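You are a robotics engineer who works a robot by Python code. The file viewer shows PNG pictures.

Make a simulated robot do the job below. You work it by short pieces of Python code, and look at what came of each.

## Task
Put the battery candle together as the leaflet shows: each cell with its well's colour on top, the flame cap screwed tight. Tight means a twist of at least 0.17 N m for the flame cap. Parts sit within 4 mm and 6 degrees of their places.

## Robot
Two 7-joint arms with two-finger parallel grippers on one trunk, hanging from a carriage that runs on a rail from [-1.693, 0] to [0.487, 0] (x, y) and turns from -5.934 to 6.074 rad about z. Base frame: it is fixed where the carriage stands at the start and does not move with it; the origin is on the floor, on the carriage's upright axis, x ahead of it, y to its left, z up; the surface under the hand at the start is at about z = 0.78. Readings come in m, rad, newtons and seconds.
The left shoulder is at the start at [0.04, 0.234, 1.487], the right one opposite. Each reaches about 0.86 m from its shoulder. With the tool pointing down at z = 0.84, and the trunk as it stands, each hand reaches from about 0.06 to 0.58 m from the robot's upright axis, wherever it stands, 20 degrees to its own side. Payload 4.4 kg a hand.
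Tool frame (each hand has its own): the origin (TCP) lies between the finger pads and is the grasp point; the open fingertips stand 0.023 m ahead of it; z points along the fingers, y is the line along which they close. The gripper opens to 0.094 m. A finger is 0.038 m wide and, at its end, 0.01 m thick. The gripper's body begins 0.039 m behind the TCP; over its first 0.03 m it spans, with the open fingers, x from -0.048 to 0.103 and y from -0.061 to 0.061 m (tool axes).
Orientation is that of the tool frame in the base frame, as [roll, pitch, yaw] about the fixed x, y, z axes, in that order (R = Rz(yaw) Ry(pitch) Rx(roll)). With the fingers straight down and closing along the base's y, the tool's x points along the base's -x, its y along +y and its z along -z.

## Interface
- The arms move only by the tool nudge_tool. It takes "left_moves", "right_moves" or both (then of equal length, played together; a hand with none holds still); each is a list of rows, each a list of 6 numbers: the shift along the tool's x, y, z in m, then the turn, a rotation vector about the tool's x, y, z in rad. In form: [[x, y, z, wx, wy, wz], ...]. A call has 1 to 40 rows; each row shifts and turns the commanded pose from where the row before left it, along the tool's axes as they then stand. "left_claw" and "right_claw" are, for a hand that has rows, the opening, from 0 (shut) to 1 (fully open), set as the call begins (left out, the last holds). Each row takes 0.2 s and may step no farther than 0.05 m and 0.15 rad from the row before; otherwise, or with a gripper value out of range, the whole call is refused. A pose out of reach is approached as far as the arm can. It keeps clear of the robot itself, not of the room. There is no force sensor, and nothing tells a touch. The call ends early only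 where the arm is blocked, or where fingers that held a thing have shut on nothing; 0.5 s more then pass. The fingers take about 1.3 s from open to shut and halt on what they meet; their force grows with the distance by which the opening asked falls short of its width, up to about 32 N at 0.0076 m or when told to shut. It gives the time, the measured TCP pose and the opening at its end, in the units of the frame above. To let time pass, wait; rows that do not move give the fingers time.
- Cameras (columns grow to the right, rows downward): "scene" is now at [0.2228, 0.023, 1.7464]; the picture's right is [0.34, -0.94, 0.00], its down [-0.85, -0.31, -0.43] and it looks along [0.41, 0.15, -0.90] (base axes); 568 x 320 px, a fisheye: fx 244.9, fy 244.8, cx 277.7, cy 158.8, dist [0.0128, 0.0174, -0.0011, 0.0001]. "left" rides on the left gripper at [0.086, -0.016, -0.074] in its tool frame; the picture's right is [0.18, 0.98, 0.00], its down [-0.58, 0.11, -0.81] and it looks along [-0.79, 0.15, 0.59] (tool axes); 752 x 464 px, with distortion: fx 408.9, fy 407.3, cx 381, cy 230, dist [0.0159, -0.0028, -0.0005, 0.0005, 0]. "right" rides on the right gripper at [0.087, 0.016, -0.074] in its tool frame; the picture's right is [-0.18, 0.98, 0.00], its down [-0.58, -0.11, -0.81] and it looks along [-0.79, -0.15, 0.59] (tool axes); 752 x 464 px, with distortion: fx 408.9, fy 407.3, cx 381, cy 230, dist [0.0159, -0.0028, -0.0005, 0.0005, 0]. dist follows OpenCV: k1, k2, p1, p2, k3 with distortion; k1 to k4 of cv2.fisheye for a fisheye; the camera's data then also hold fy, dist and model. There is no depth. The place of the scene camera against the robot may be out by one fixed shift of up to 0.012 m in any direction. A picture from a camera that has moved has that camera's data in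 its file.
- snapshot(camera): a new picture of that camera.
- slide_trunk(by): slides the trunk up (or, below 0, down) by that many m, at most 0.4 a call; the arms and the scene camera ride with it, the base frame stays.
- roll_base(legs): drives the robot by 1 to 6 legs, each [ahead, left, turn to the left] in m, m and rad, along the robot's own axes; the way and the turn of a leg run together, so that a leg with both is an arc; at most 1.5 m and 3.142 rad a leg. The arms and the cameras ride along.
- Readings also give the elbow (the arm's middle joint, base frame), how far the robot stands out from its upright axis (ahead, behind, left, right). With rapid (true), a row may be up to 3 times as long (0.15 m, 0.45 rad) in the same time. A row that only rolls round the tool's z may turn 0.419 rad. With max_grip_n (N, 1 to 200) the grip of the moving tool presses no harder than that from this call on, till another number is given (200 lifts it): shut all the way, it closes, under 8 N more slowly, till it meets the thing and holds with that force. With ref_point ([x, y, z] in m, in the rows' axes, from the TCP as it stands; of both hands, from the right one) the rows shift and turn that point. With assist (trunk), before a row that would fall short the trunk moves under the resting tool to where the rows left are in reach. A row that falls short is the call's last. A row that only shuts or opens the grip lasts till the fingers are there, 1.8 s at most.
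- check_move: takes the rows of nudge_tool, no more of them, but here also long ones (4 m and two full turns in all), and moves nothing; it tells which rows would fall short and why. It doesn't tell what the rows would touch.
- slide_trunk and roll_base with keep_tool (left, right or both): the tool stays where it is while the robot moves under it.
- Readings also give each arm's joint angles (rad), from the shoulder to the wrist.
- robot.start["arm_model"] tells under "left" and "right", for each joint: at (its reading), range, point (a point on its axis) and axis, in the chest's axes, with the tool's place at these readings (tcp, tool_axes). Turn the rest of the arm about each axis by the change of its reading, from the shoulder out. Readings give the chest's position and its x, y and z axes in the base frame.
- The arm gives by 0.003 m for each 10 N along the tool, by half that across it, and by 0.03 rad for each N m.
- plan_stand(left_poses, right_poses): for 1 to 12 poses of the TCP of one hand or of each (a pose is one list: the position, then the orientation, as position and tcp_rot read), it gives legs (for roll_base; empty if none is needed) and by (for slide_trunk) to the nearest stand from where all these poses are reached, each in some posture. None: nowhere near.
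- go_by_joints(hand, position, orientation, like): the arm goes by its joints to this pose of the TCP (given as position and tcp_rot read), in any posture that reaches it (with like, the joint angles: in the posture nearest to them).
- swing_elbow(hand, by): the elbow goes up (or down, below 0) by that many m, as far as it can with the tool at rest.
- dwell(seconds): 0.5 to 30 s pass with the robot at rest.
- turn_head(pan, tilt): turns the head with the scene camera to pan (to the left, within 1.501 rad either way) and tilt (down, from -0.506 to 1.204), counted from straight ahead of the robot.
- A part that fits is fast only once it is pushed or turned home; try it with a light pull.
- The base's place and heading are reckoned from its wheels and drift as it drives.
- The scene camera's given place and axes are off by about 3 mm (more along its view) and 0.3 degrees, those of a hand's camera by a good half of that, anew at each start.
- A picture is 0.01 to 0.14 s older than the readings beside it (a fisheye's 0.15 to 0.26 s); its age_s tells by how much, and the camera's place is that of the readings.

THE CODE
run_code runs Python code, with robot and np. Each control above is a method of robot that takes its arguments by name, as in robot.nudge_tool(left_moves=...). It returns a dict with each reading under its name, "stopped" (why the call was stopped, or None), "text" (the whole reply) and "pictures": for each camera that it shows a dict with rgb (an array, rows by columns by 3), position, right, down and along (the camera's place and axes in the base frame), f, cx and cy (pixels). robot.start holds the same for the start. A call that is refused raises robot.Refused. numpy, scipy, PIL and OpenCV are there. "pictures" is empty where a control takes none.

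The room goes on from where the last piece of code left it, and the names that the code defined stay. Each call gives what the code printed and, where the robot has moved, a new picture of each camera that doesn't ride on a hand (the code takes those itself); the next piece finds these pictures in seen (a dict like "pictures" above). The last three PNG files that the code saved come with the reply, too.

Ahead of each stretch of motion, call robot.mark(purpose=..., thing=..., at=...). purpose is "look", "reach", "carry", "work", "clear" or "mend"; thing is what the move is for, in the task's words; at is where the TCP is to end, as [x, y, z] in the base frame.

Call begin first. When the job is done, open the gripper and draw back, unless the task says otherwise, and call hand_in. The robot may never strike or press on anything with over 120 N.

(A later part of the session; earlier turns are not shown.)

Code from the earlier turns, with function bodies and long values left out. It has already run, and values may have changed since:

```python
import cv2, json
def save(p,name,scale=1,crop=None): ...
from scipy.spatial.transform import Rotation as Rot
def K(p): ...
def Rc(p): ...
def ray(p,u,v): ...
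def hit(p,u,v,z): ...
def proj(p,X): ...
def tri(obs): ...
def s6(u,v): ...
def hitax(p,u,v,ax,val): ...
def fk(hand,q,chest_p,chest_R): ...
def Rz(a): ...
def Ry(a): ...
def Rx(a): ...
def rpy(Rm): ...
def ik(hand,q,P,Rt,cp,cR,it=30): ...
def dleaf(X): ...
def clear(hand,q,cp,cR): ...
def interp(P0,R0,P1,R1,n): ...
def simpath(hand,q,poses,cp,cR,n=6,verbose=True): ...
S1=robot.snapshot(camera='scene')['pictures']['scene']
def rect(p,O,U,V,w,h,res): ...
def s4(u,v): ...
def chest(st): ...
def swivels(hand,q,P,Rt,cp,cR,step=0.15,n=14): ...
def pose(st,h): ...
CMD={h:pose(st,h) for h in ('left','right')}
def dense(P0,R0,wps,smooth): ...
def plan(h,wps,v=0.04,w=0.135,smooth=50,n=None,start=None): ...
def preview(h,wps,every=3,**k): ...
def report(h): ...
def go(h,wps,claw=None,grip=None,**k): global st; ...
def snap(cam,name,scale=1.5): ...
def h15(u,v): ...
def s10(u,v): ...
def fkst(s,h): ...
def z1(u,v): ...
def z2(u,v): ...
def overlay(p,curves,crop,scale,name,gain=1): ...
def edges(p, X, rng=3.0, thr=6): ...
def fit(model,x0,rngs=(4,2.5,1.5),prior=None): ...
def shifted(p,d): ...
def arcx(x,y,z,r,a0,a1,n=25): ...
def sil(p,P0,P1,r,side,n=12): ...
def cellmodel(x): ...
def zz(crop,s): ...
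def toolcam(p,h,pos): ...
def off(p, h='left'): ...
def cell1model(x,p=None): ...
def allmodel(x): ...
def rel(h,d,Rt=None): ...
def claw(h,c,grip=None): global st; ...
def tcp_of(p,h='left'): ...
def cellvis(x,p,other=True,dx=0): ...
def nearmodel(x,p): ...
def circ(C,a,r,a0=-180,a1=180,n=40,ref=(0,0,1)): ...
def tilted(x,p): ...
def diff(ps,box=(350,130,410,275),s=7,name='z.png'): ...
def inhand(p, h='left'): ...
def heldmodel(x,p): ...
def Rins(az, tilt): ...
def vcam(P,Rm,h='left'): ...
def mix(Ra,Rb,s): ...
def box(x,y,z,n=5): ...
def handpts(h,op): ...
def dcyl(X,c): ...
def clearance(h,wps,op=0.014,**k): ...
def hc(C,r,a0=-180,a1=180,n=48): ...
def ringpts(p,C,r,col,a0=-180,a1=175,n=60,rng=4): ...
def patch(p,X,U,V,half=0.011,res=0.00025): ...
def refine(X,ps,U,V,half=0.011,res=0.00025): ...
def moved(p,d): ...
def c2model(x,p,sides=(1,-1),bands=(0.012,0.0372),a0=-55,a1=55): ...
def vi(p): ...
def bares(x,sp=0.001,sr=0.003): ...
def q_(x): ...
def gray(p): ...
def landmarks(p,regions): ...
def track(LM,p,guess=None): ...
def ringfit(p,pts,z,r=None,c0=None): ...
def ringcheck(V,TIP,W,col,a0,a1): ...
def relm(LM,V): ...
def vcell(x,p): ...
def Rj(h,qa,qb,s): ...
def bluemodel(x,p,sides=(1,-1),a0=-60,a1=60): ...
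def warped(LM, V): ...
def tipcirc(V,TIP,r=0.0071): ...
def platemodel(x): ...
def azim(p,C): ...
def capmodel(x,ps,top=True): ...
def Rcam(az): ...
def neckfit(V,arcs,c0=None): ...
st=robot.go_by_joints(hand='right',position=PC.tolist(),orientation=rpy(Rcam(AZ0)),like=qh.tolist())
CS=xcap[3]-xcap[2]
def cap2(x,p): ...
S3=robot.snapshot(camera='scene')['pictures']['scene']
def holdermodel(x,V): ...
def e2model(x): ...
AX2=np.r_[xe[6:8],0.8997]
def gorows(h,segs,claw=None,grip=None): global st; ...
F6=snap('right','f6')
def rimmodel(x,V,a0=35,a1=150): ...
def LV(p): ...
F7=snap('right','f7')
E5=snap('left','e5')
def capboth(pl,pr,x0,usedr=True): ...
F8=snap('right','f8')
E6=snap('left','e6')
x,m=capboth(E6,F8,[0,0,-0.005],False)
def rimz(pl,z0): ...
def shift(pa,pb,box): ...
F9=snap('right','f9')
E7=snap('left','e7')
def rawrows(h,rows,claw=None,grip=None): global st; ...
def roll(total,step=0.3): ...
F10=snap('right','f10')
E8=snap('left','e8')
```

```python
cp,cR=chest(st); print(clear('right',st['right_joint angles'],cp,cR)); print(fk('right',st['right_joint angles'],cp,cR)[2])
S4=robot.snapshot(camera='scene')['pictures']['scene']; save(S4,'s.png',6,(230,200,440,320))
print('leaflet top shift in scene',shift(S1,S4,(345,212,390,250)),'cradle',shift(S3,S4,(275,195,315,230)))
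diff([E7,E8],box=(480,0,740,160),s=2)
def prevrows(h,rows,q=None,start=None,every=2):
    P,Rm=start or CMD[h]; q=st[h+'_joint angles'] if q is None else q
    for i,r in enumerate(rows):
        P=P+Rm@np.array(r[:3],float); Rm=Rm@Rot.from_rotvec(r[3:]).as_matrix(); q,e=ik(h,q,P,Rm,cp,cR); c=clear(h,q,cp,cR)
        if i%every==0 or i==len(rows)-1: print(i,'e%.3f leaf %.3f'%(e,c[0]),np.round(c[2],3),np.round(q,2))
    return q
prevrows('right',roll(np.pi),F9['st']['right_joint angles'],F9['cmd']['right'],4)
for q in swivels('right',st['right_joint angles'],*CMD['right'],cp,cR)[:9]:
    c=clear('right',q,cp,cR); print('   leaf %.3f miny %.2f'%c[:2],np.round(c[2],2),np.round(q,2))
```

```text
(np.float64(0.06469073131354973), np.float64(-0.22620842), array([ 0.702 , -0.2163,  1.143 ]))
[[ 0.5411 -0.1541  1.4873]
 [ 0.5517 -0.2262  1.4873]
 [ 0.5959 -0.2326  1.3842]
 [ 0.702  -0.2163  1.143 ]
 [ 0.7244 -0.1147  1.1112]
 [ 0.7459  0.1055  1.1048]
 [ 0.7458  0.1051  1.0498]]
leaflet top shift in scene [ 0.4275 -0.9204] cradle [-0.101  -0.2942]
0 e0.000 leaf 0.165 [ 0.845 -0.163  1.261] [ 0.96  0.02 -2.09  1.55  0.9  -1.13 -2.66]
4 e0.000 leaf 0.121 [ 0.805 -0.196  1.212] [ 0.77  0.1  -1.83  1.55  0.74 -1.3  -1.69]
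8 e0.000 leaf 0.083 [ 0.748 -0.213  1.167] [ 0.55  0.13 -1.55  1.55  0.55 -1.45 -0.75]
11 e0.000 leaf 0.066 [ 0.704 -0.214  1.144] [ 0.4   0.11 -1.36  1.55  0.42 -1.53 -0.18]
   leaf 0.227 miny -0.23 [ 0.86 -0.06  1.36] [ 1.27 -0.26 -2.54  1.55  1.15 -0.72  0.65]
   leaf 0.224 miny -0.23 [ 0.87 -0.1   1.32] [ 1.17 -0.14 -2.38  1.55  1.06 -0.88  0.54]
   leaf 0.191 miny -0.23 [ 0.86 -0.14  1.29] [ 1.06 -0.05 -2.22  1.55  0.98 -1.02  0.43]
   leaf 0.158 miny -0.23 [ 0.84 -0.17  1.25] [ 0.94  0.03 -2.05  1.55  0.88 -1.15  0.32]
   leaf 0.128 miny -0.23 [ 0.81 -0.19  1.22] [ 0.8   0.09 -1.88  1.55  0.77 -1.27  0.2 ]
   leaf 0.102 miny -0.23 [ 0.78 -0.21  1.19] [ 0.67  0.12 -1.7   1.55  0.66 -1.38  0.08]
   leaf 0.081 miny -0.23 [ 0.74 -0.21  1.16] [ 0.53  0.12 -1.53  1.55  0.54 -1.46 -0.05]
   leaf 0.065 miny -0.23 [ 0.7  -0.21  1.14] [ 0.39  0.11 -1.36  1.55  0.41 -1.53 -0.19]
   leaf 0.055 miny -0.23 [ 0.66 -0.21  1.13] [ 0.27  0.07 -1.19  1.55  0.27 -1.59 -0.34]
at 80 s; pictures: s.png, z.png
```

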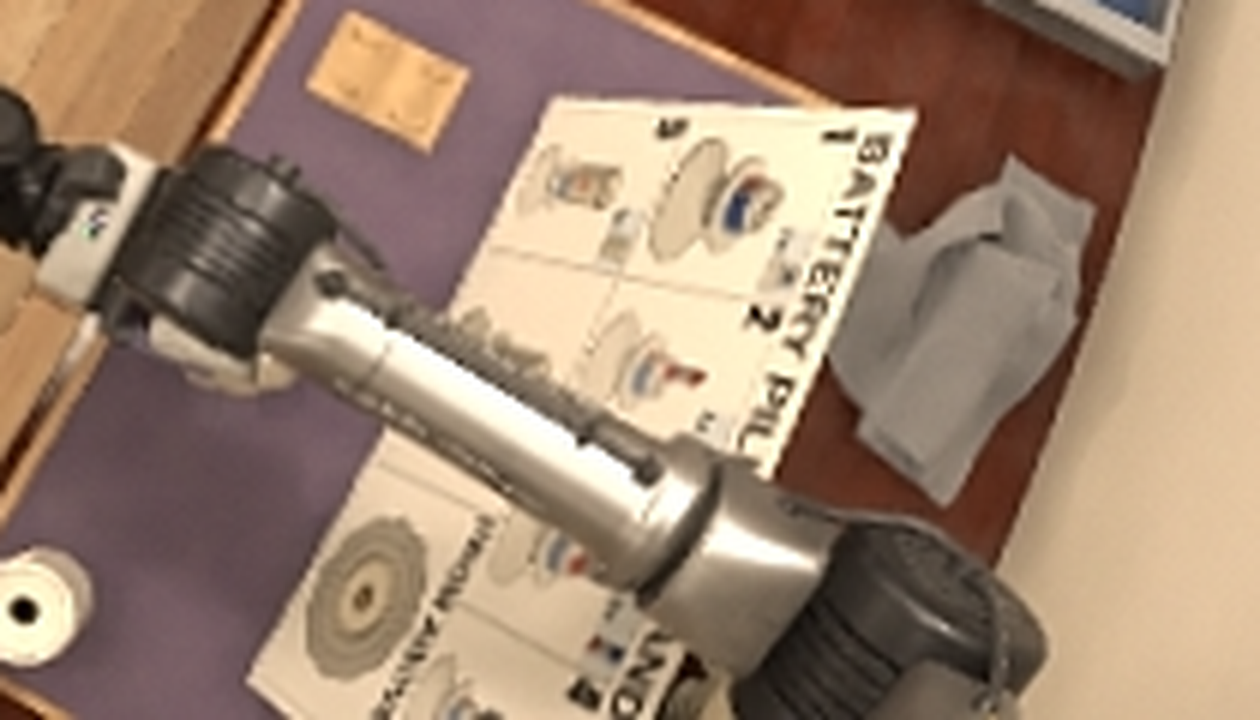

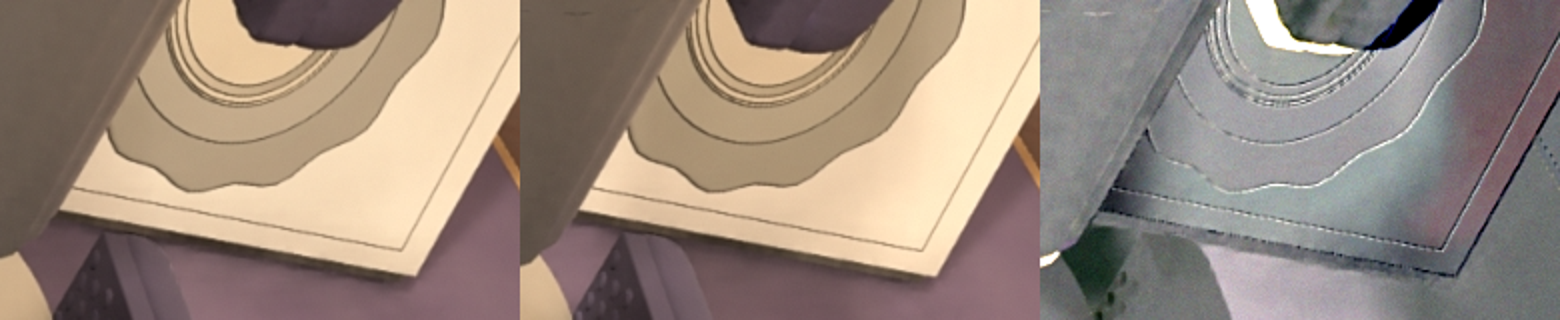

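```python
robot.mark(purpose='work',thing='flame cap',at=[0.746,0.105,0.941])
st=robot.swing_elbow(hand='right',by=0.14); report('right'); print(st['text'][-400:])
cp,cR=chest(st); print(clear('right',st['right_joint angles'],cp,cR))
F11=snap('right','f11'); E9=snap('left','e9'); print(rimz(E9,-0.006),fkst(st,'right')[0])
prevrows('right',roll(2.9),every=2)
diff([F10,F11],box=(280,0,490,280),s=2)
```

```text
right t 81.3 stopped None pos [0.746  0.1052 0.9416] err mm [-2.  -1.9  0.9] rot err [-0.0008  0.0086  0.0015] open 0.0503 q [1.033, -0.019, -2.185, 1.557, 0.962, -1.052, 0.401] elbow [0.859, -0.1468, 1.2782]
right_joint angles: [1.033, -0.019, -2.185, 1.557, 0.962, -1.052, 0.401]
right_elbow: [0.859, -0.1468, 1.2782]
trunk travel left (down, up): [-0.704, 0.066]
robot x, y, heading: [0.48, 0.0019, 0.144]
stands out: [0.429, 0.094, 0.302, 0.303]
chest position: [0.4782, 0.0, 1.4874]
chest axes: [[0.9894, 0.1452, -0.0005], [-0.1452, 0.9894, -0.0001], [0.0005, 0.0001, 1.0]]
head pan, tilt: [0.351, 1.121]
(np.float64(0.18262660290294777), np.float64(-0.22600842), array([ 0.8556, -0.1484,  1.2802]))
rms 0.962 n 80
[ 0.029  -5.8469] [0.7464 0.1043 0.9416]
0 e0.000 leaf 0.177 [ 0.852 -0.152  1.274] [ 1.01 -0.01 -2.16  1.55  0.94 -1.08  0.53]
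2 e0.000 leaf 0.153 [ 0.837 -0.172  1.248] [ 0.92  0.04 -2.03  1.55  0.86 -1.17  1.03]
4 e0.000 leaf 0.131 [ 0.817 -0.189  1.223] [ 0.82  0.08 -1.9   1.55  0.78 -1.26  1.52]
6 e0.000 leaf 0.110 [ 0.792 -0.202  1.199] [ 0.71  0.11 -1.76  1.55  0.7  -1.34  2.  ]
8 e0.000 leaf 0.091 [ 0.763 -0.211  1.177] [ 0.6   0.13 -1.62  1.55  0.6  -1.42  2.48]
10 e0.000 leaf 0.079 [ 0.738 -0.214  1.161] [ 0.51  0.12 -1.51  1.55  0.52 -1.47  2.83]
at 81 s; pictures: scene, f11.png, e9.png, z.png
```

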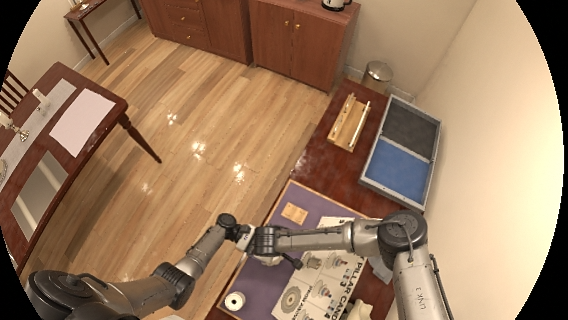

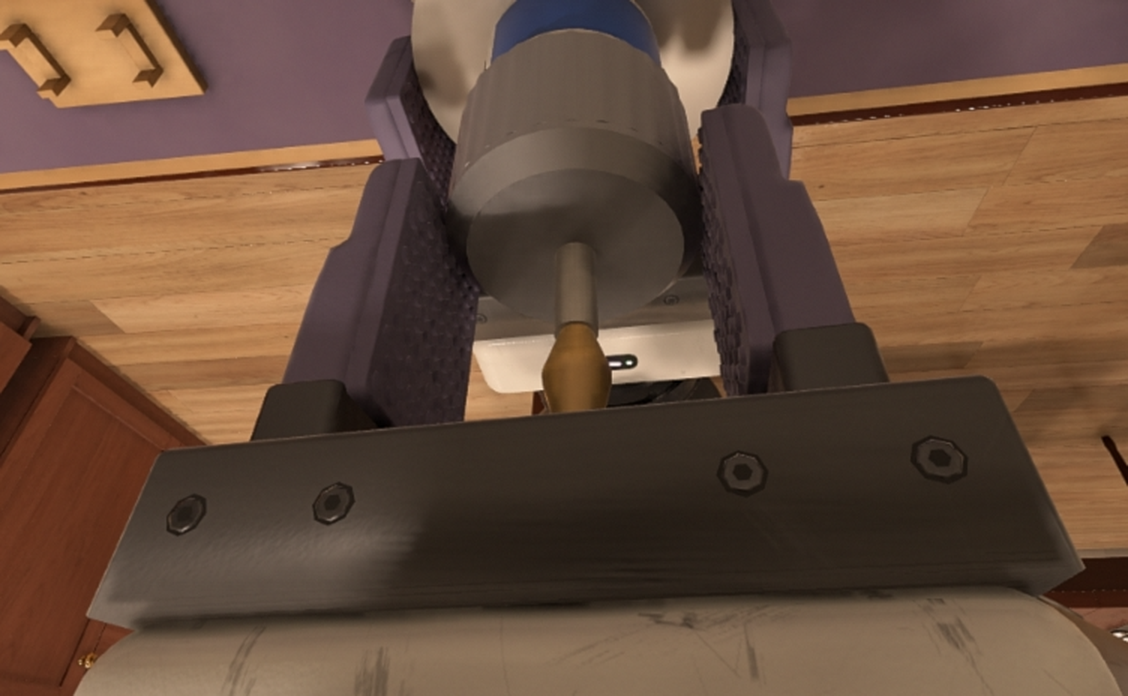

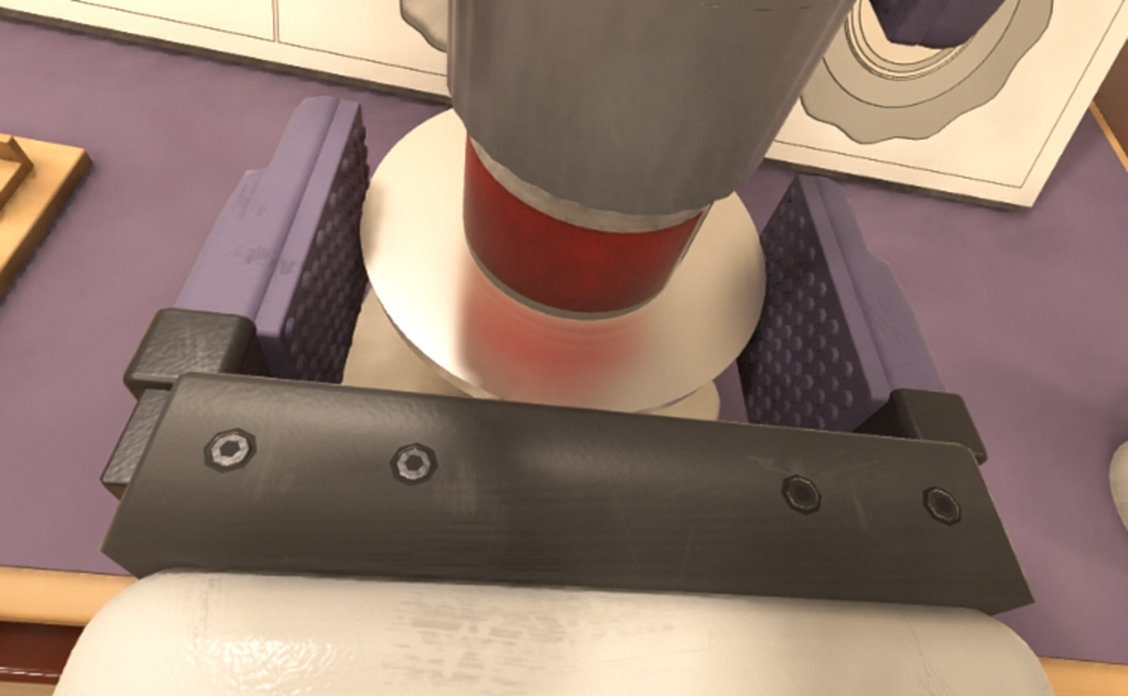

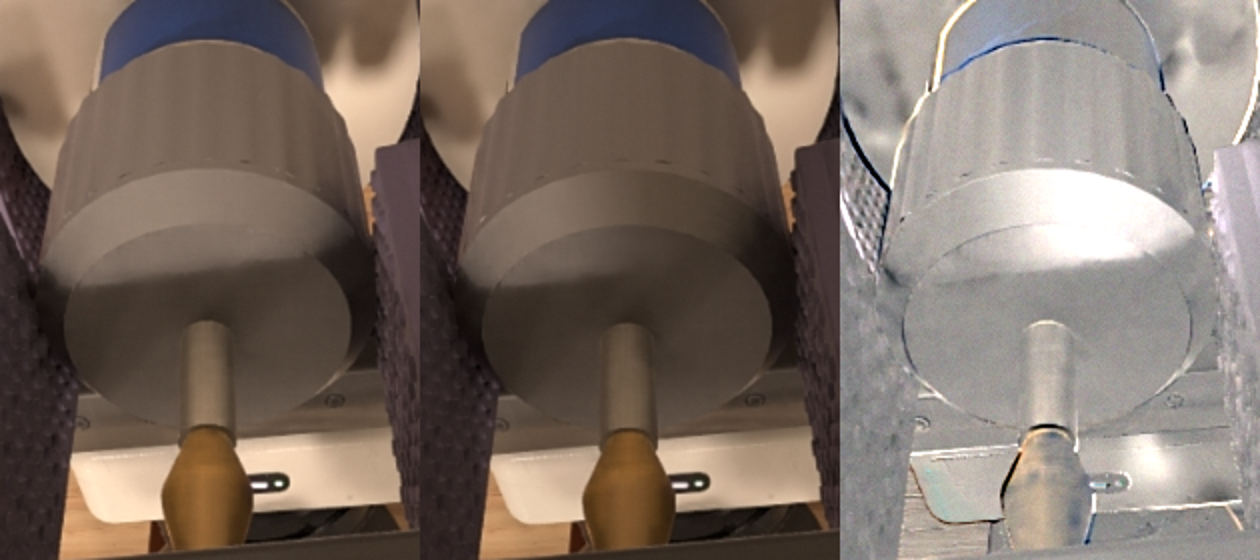

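```python
rawrows('right',roll(2.8,0.28),grip=14)
F12=snap('right','f12'); E10=snap('left','e10')
cp,cR=chest(st); print(clear('right',st['right_joint angles'],cp,cR))
print(rimz(E10,-0.007),fkst(st,'right')[0]); report('left')
diff([F9,F12],box=(280,0,490,280),s=2)
```

```text
right t 83.8 stopped None pos [0.748  0.1065 0.9394] err mm [ 0.  -0.6 -1.3] rot err [-0.0033  0.0024  0.0033] open 0.0502 q [0.511, 0.126, -1.51, 1.548, 0.524, -1.475, 2.733] elbow [0.7362, -0.2153, 1.1607]
(np.float64(0.07745345412126134), np.float64(-0.22610441999999997), array([ 0.7377, -0.2152,  1.1603]))
rms 1.739 n 81
[ 0.4389 -9.5934] [0.7462 0.1056 0.9388]
left t 83.8 stopped None pos [0.7459 0.1224 0.8622] err mm [-0.1  1.2 -0.1] rot err [ 0.0005  0.0009 -0.0031] open 0.0815 q [0.007, 0.047, -0.082, 0.848, 1.531, -1.555, 0.852] elbow [0.5145, 0.2621, 1.1146]
at 84 s; pictures: scene, f12.png, e10.png, z.png
```

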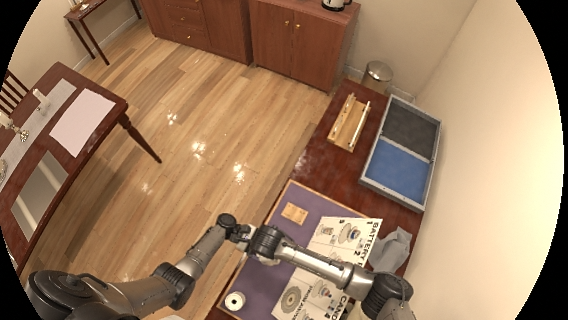

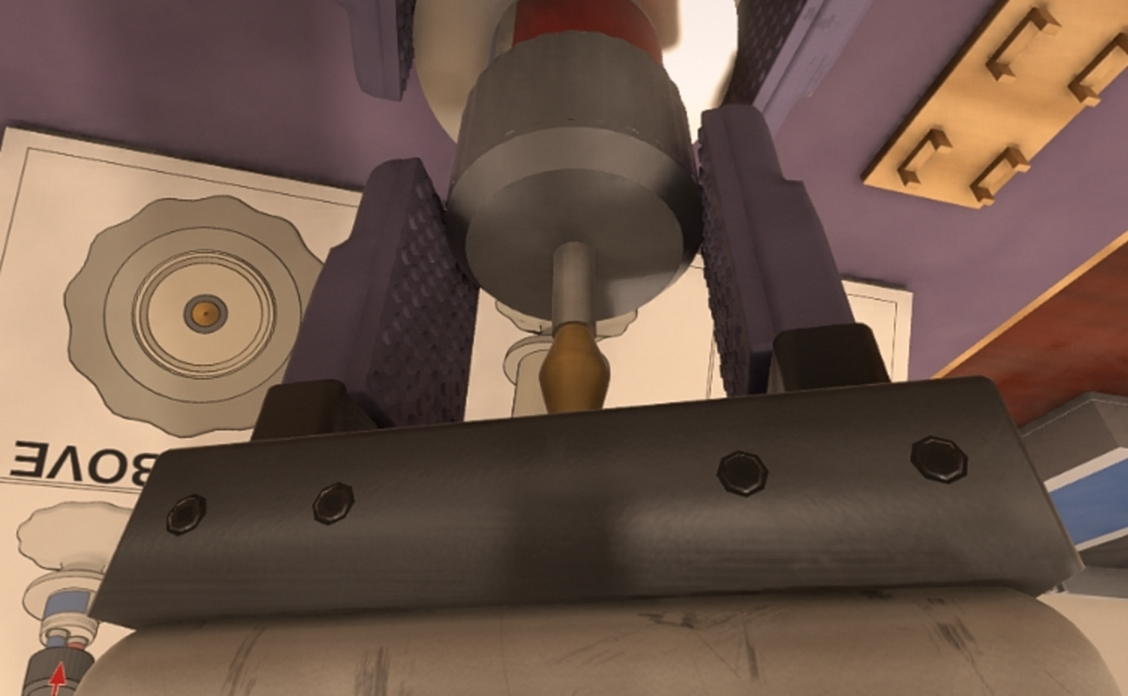

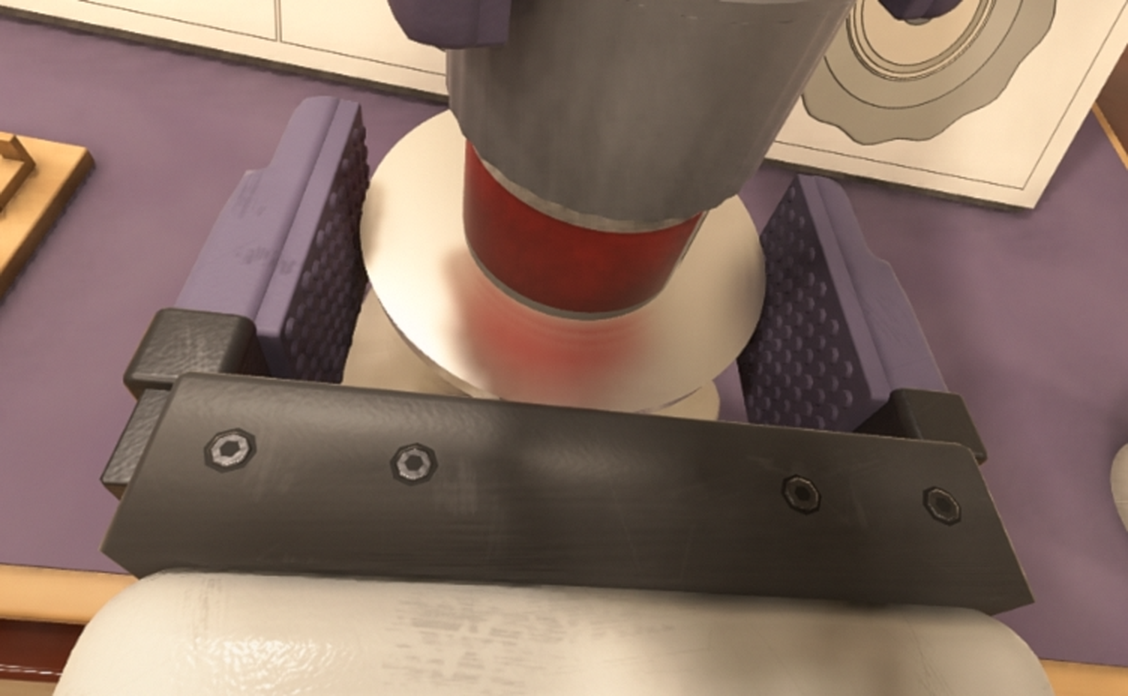

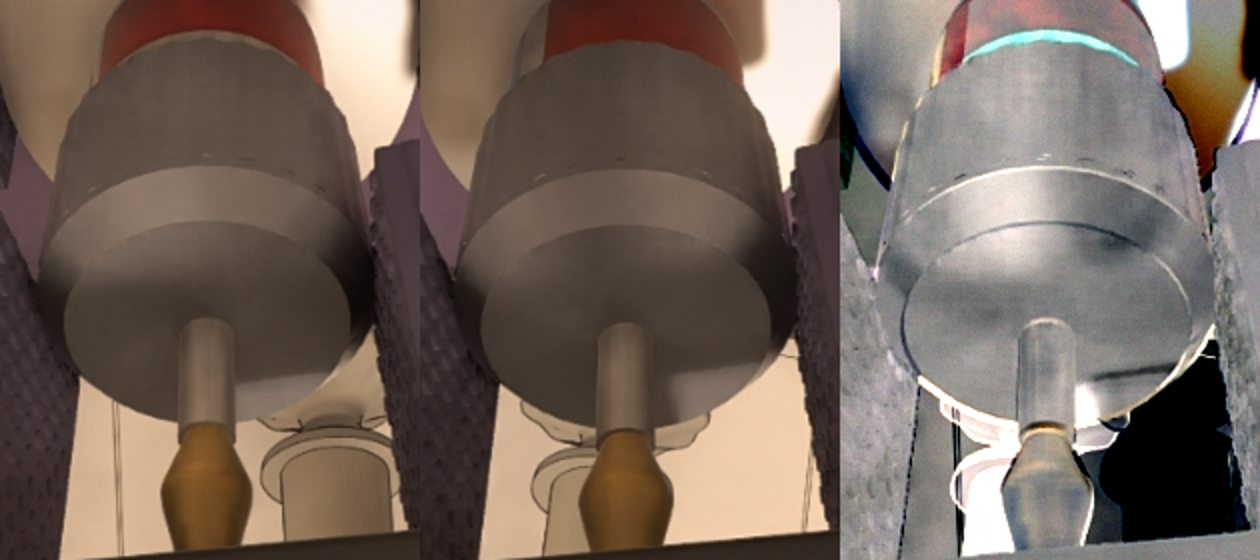

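```python
def rimz(pl,z0,rngs=(3,2.5,2.5)):
    V=LV(pl)
    x=fit(lambda x:[(V,hc(AX2+[x[0],0,x[1]],0.0252,25,150,90))],[0,z0],rngs=rngs); return x*1e3
print(rimz(E10,-0.0072))
prevrows('right',roll(-3.2,0.4),every=3)
claw('right',0.64)
rawrows('right',roll(-3.2,0.4))
F13=snap('right','f13'); E11=snap('left','e11'); P,Rm=tcp_of(F13,'right')
xf=fit(lambda x:cap2(x,F13),P+Rm@[0,0,0.047],rngs=(7,4,2,1.5)); print(xf,'bottom in tool',Rm.T@(xf-P),xf-P)
print(rimz(E11,-0.0072))
overlay(F13,[X for p,X in cap2(xf,F13)],(240,0,520,290),3,'z1.png',1.3)
```

```text
rms 0.718 n 83
[ 0.0221 -7.2647]
0 e0.000 leaf 0.084 [ 0.751 -0.213  1.168] [ 0.56  0.13 -1.56  1.55  0.56 -1.45  2.57]
3 e0.000 leaf 0.125 [ 0.811 -0.193  1.216] [ 0.79  0.09 -1.86  1.55  0.76 -1.29  1.59]
6 e0.000 leaf 0.173 [ 0.85  -0.155  1.269] [ 1.   -0.   -2.13  1.55  0.92 -1.09  0.57]
8 e0.000 leaf 0.199 [ 0.861 -0.132  1.295] [ 1.08 -0.07 -2.26  1.55  1.   -0.99  0.06]
right t 84.5 stopped None pos [0.7488 0.1078 0.9408] err mm [0.8 0.7 0.1] rot err [-0.0025  0.0006 -0.0027] open 0.0604 q [0.513, 0.122, -1.508, 1.545, 0.524, -1.477, 2.733] elbow [0.7395, -0.214, 1.1614]
right t 86.8 stopped None pos [0.7482 0.1072 0.9414] err mm [0.2 0.1 0.7] rot err [ 0.0047 -0.0004  0.0015] open 0.0604 q [1.045, -0.033, -2.203, 1.552, 0.965, -1.035, 0.016] elbow [0.857, -0.1443, 1.2838]
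rms 0.445 n 143
[0.7473 0.1023 0.8937] bottom in tool [0.0025 0.002  0.0465] [-0.0007 -0.003  -0.0465]
rms 0.767 n 79
[ 0.0193 -7.1906]
at 87 s; pictures: scene, f13.png, e11.png, z1.png
```

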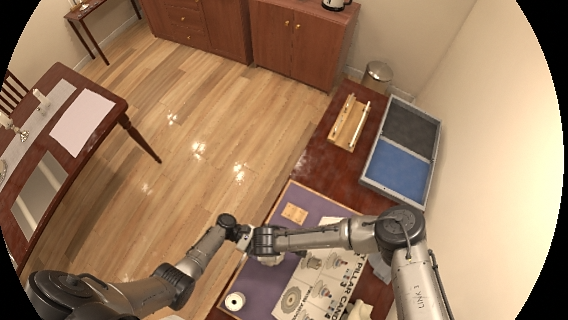

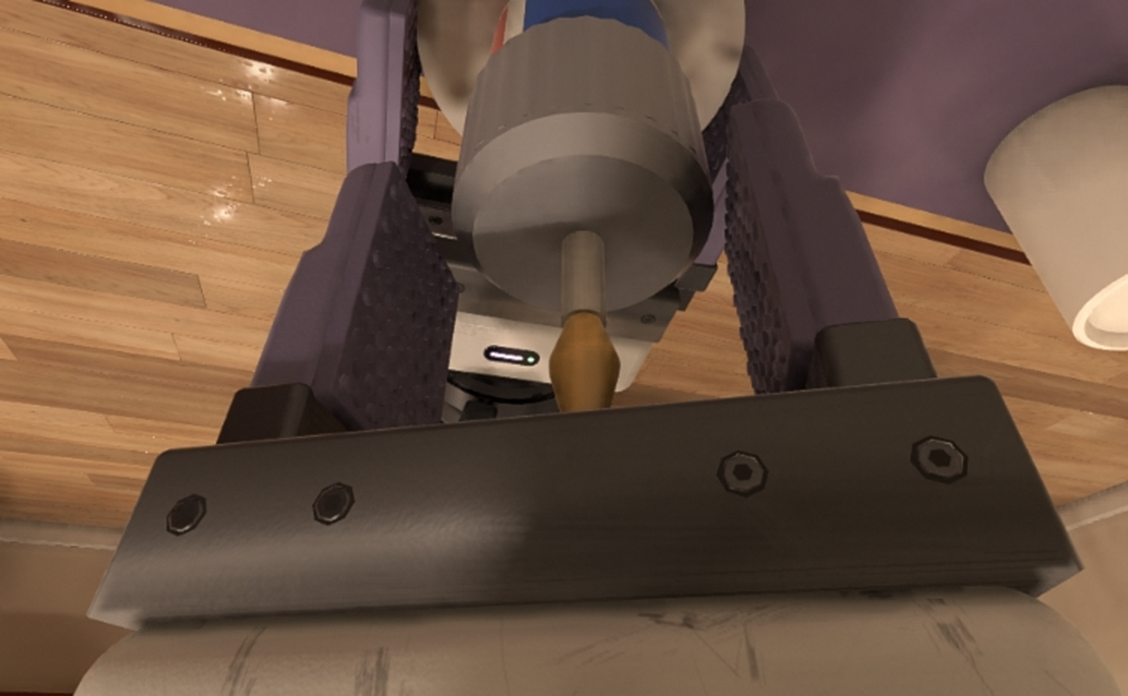

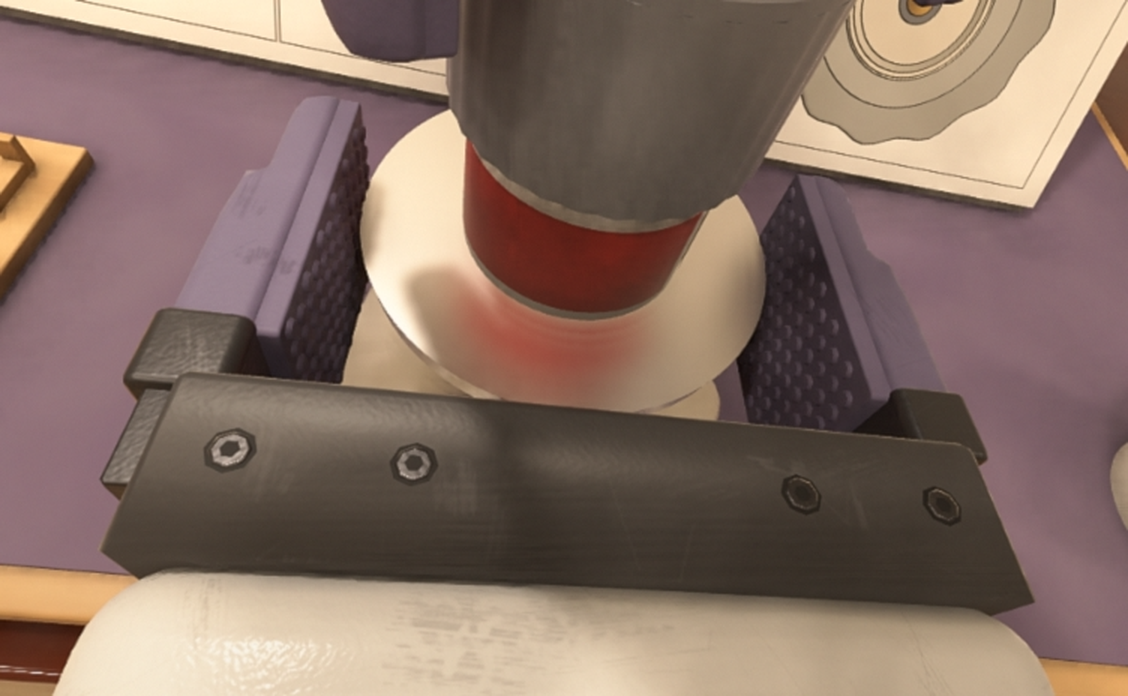

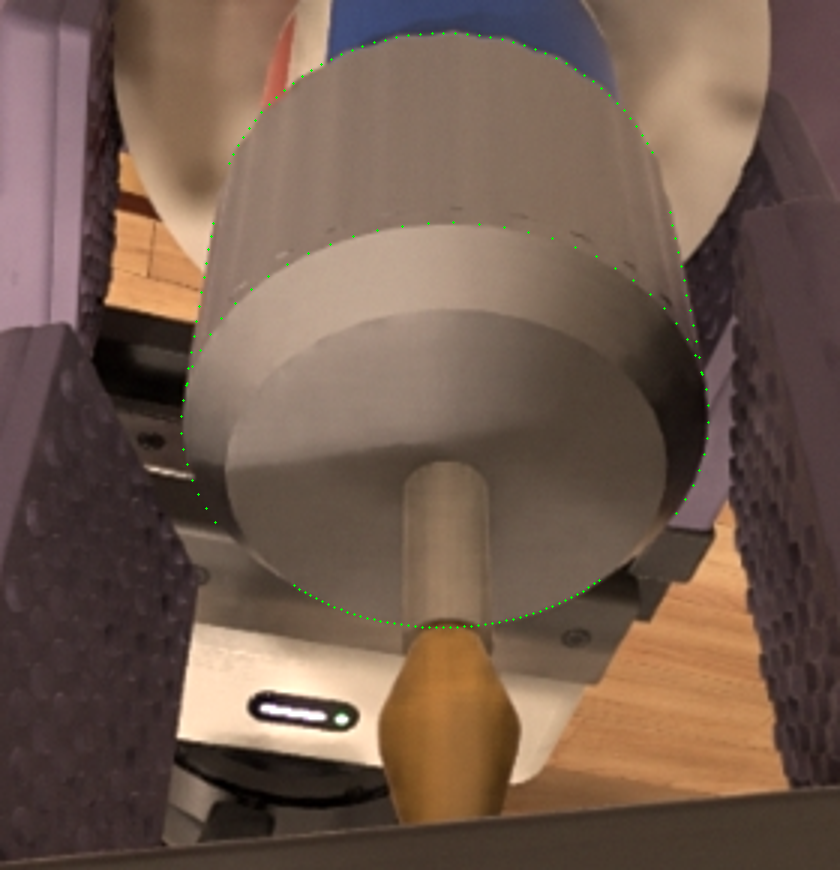

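```python
go('right',[rel('right',[-0.0014,-0.0024,0.0004])],v=0.01)
claw('right',0,grip=14)
F14=snap('right','f14'); E12=snap('left','e12')
rawrows('right',roll(1.45,0.25))
F15=snap('right','f15'); E13=snap('left','e13')
print(rimz(E12,-0.0072),rimz(E13,-0.0076),fkst(st,'right')[0]); report('left')
print('left world',shift(E12,E13,(660,60,720,150)),shift(E12,E13,(0,85,70,170)))
diff([F14,F15],box=(280,0,490,280),s=2)
```

```text
right t 87.5 stopped None pos [0.7455 0.1066 0.9423] err mm [-1.1  1.9  1.2] rot err [ 0.003  -0.0013  0.0035] open 0.0604 q [1.045, -0.031, -2.206, 1.564, 0.958, -1.042, 0.024] elbow [0.859, -0.1446, 1.2823]
right t 88.6 stopped None pos [0.7468 0.105  0.9409] err mm [ 0.2  0.3 -0.2] rot err [ 0.003  -0.0013  0.0035] open 0.0504 q [1.045, -0.03, -2.204, 1.562, 0.958, -1.04, 0.023] elbow [0.859, -0.1446, 1.2823]
right t 90.4 stopped None pos [0.7485 0.1051 0.9414] err mm [1.9 0.4 0.3] rot err [ 0.0021 -0.0058  0.0035] open 0.0504 q [0.794, 0.096, -1.873, 1.559, 0.756, -1.283, 1.248] elbow [0.8123, -0.1947, 1.2184]
rms 0.773 n 76
rms 0.807 n 79
[ 0.0155 -7.2023] [-0.0511 -7.9464] [0.7466 0.1063 0.9416]
left t 90.4 stopped None pos [0.746  0.1223 0.8622] err mm [-0.   1.1 -0.1] rot err [ 0.0025  0.0004 -0.0041] open 0.0815 q [0.005, 0.047, -0.082, 0.85, 1.531, -1.555, 0.852] elbow [0.5138, 0.2566, 1.1141]
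left world [-0.046   0.0186] [-0.033  0.076]
at 90 s; pictures: scene, f15.png, e13.png, z.png
```

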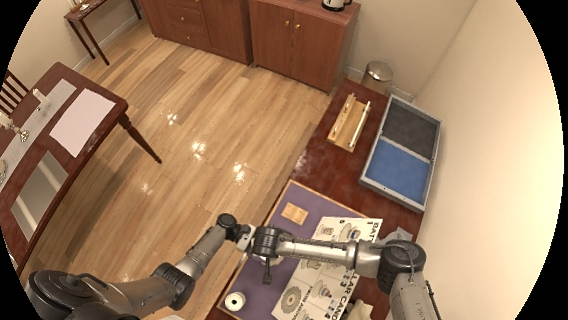

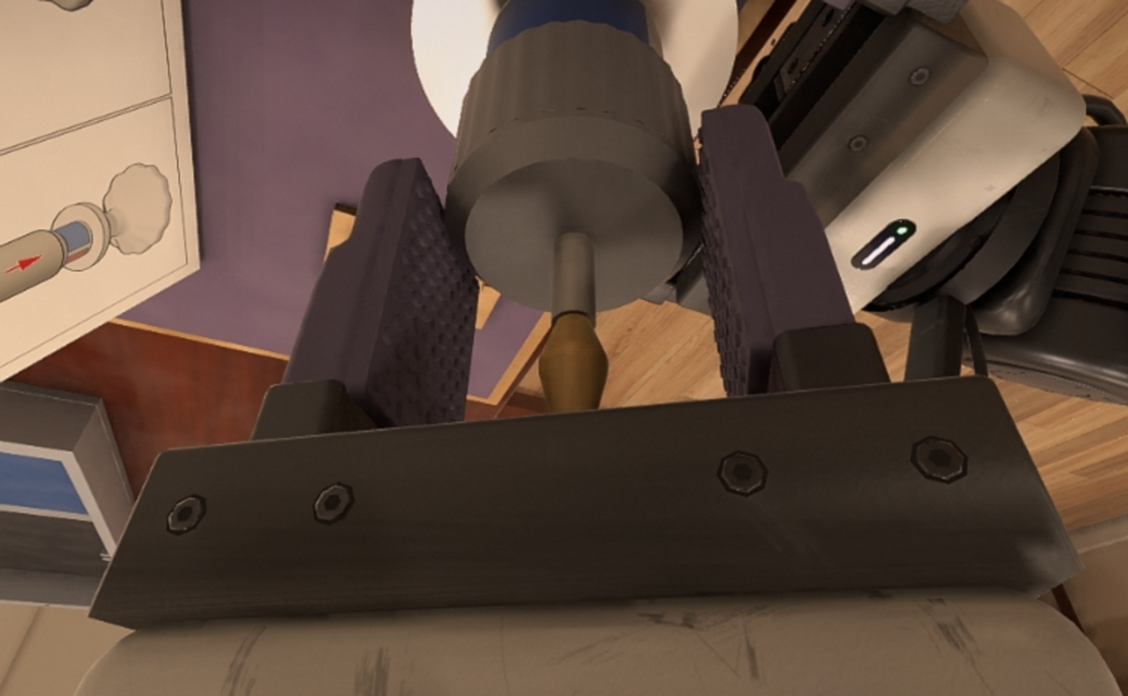

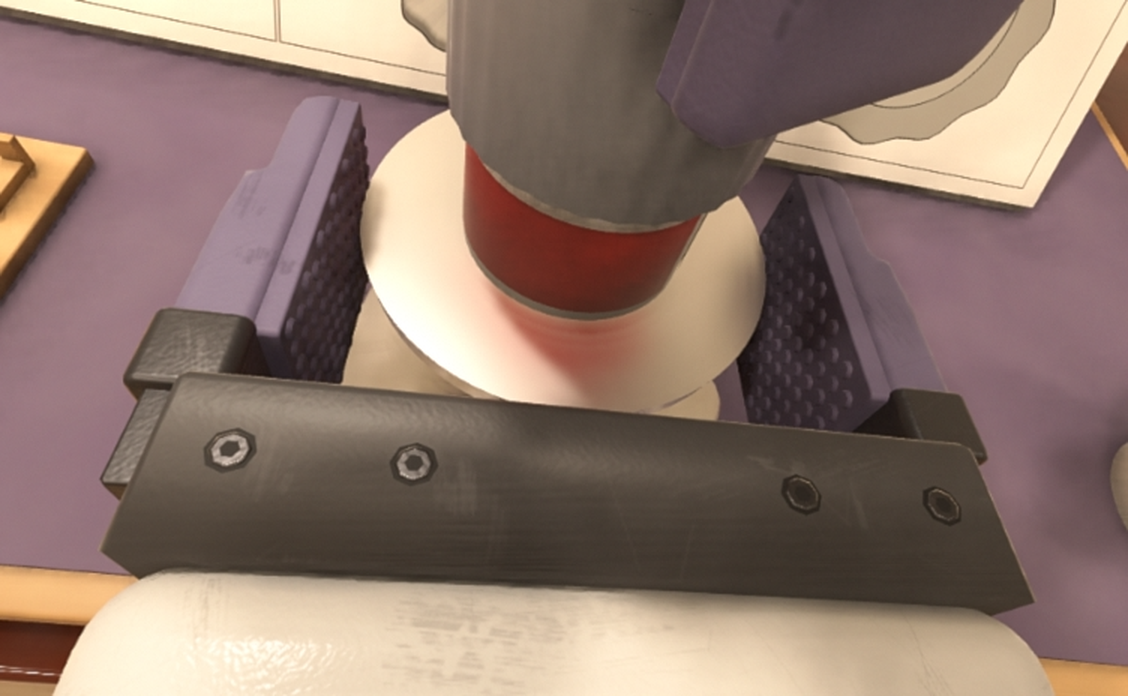

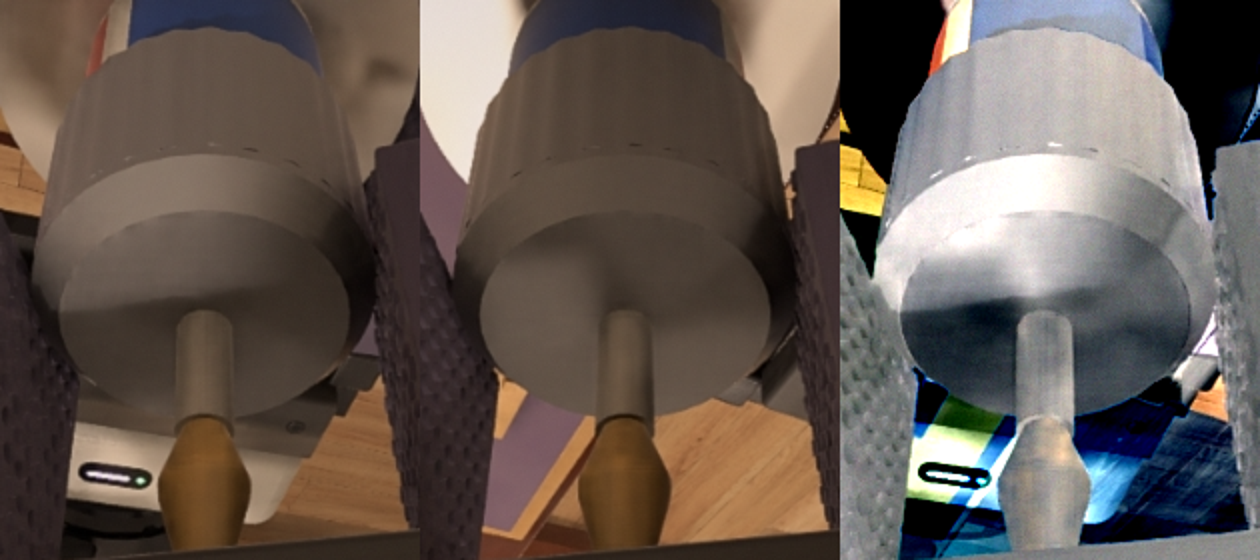

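```python
rows=[[0,0,0.001,0,0,0.12]]+[[0,0,0,0,0,0.26]]*6+[[0,0,0,0,0,0.12]]
prevrows('right',rows,every=7)
rawrows('right',rows)
F16=snap('right','f16'); E14=snap('left','e14')
print(rimz(E14,-0.0085,(2.5,2,2)),fkst(st,'right')[0]); report('left')
print('left world',shift(E12,E14,(660,60,720,150)),shift(E12,E14,(0,85,70,170)))
diff([F15,F16],box=(280,0,490,280),s=2)
```

```text
0 e0.000 leaf 0.120 [ 0.806 -0.197  1.212] [ 0.77  0.1  -1.84  1.56  0.74 -1.3   1.35]
7 e0.000 leaf 0.068 [ 0.716 -0.217  1.149] [ 0.44  0.12 -1.42  1.56  0.45 -1.51  2.71]
right t 92.4 stopped None pos [0.7485 0.105  0.9395] err mm [ 1.9  0.3 -0.6] rot err [ 0.001  -0.0024 -0.0007] open 0.0504 q [0.433, 0.122, -1.414, 1.555, 0.445, -1.511, 2.707] elbow [0.7139, -0.2157, 1.1498]
rms 0.781 n 59
[-0.0056 -9.0882] [0.7478 0.1064 0.9409]
left t 92.4 stopped None pos [0.7461 0.1222 0.8622] err mm [ 0.1  1.  -0.1] rot err [ 0.0005  0.0002 -0.0052] open 0.0815 q [0.009, 0.047, -0.084, 0.843, 1.531, -1.555, 0.848] elbow [0.5148, 0.2606, 1.1163]
left world [-0.3328 -0.3629] [-0.424   0.6712]
at 92 s; pictures: scene, f16.png, e14.png, z.png
```

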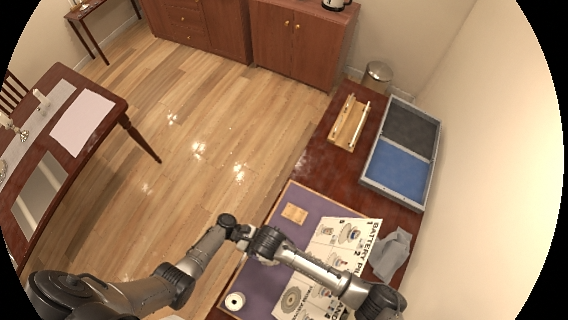

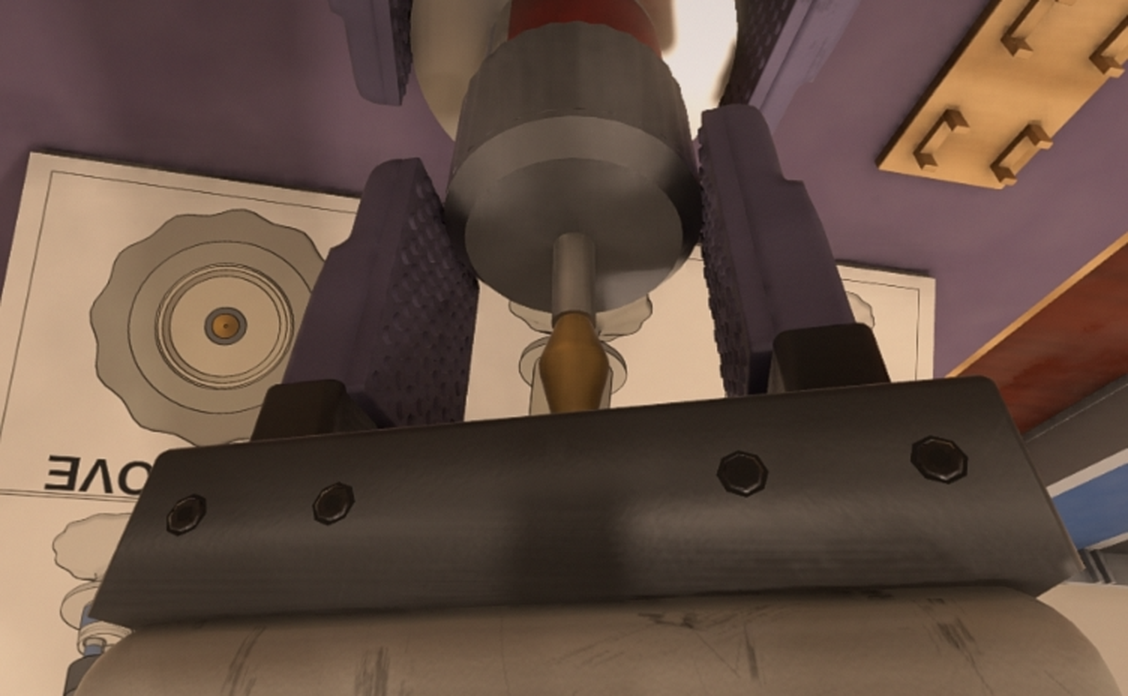

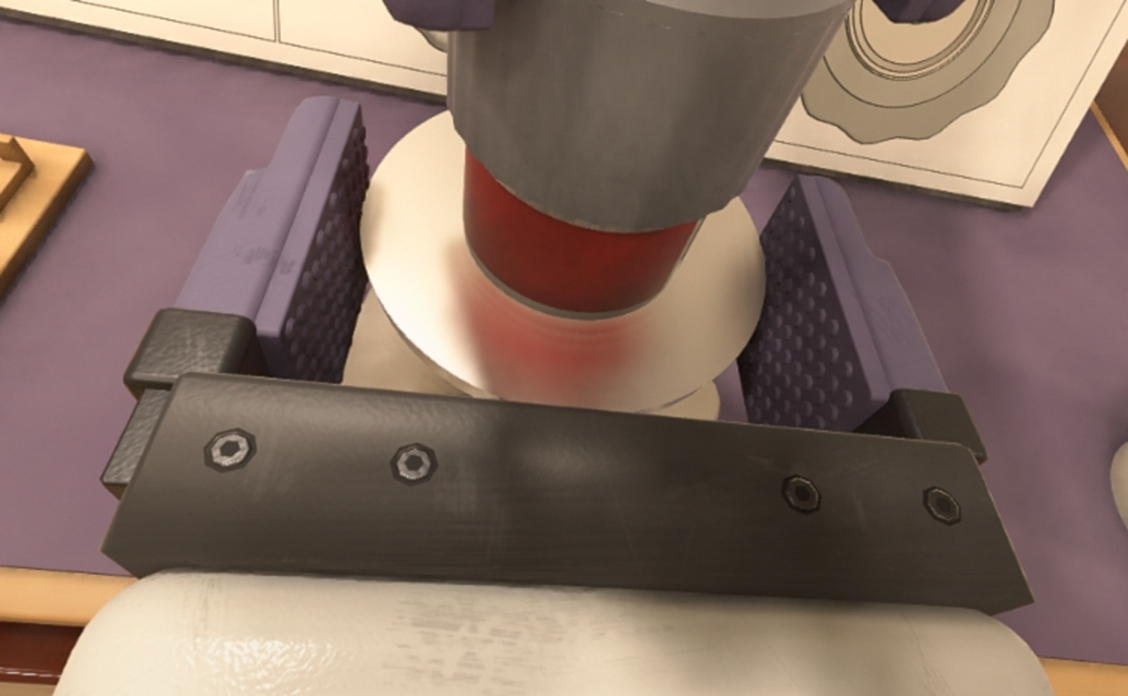

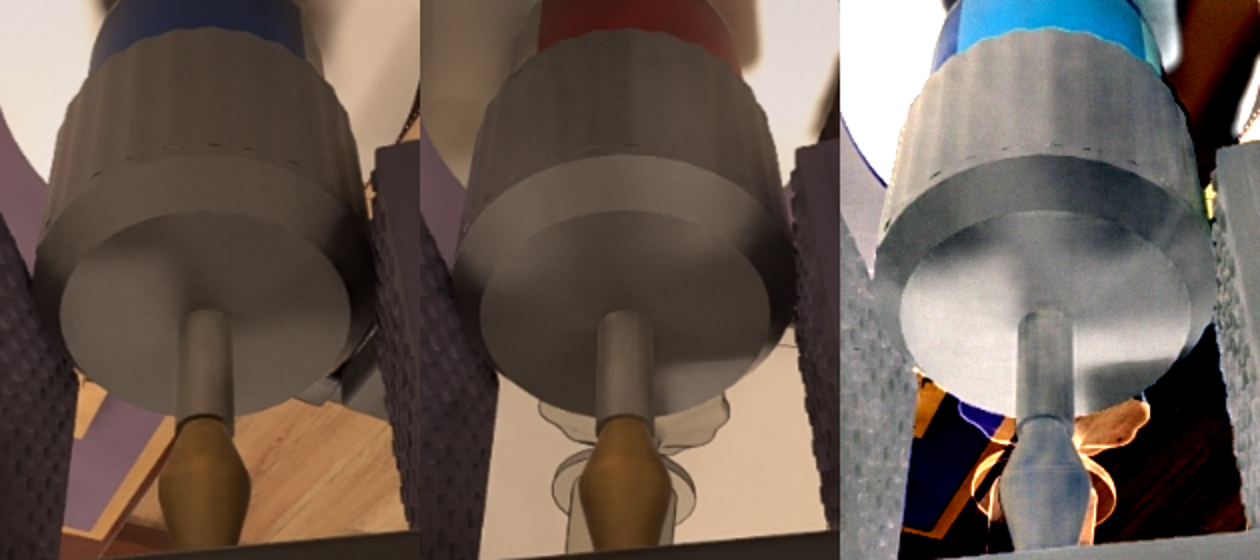

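```python
claw('right',0.62)
rawrows('right',roll(-3.0,0.4))
F17=snap('right','f17'); P,Rm=tcp_of(F17,'right')
xf=fit(lambda x:cap2(x,F17),P+Rm@[0.001,0,0.047],rngs=(7,4,2,1.5)); d=xf-P; print('bottom in tool',Rm.T@d,d)
if np.linalg.norm(d[:2])>0.0012 or abs(d[2]+0.0468)>0.001:
    go('right',[rel('right',[0.8*d[0],0.8*d[1],d[2]+0.0468])],v=0.01)
claw('right',0,grip=14)
F18=snap('right','f18'); E15=snap('left','e15')
rawrows('right',roll(1.17,0.2))
F19=snap('right','f19'); E16=snap('left','e16')
def topz(pl,z0):
    V=LV(pl); return fit(lambda x:[(V,hc(AX2+[0,0,x[0]+CS],0.0255,78,115,30))],[z0],rngs=(7,4,2))*1e3
print(topz(E11,-0.0072),topz(E14,-0.0088),topz(E15,-0.0088),topz(E16,-0.009)); report('left')
print('left world',shift(E15,E16,(660,100,720,150)),shift(E15,E16,(0,85,70,170)))
diff([F18,F19],box=(280,0,490,280),s=2)
```

```text
right t 93.4 stopped None pos [0.7455 0.1049 0.9386] err mm [-1.1  0.2 -1.5] rot err [ 0.0017 -0.0043 -0.0007] open 0.0586 q [0.431, 0.124, -1.414, 1.557, 0.443, -1.511, 2.71] elbow [0.7133, -0.2184, 1.1457]
right t 95.7 stopped None pos [0.7466 0.1039 0.94  ] err mm [ 0.  -0.8 -0.1] rot err [0.005  0.0006 0.0045] open 0.0586 q [0.997, 0.007, -2.143, 1.564, 0.913, -1.086, 0.232] elbow [0.8508, -0.1604, 1.2688]
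rms 0.518 n 138
bottom in tool [-0.     -0.0011  0.0474] [ 0.0011  0.0006 -0.0474]
right t 96.6 stopped None pos [0.7473 0.1029 0.9394] err mm [ 0.7 -1.8 -0.7] rot err [-0.0043 -0.0037 -0.0005] open 0.0502 q [0.997, 0.002, -2.143, 1.557, 0.922, -1.094, 0.229] elbow [0.8516, -0.156, 1.2712]
right t 98.4 stopped None pos [0.7454 0.1041 0.9403] err mm [-1.2 -0.6  0.2] rot err [-0.0011  0.0004  0.0015] open 0.0499 q [0.792, 0.096, -1.874, 1.555, 0.757, -1.281, 1.218] elbow [0.8104, -0.1957, 1.2161]
rms 0.118 n 10
rms 0.158 n 25
rms 0.229 n 25
rms 0.17 n 12
[-6.6643] [-8.2179] [-8.2629] [-8.8572]
left t 98.4 stopped None pos [0.7461 0.1222 0.8622] err mm [ 0.1  1.  -0.1] rot err [ 0.0005  0.0003 -0.0071] open 0.0815 q [0.007, 0.047, -0.084, 0.848, 1.531, -1.557, 0.85] elbow [0.5166, 0.2559, 1.1126]
left world [ 0.0539 -0.0069] [ 0.0685 -0.0292]
at 98 s; pictures: scene, f19.png, e16.png, z.png
```

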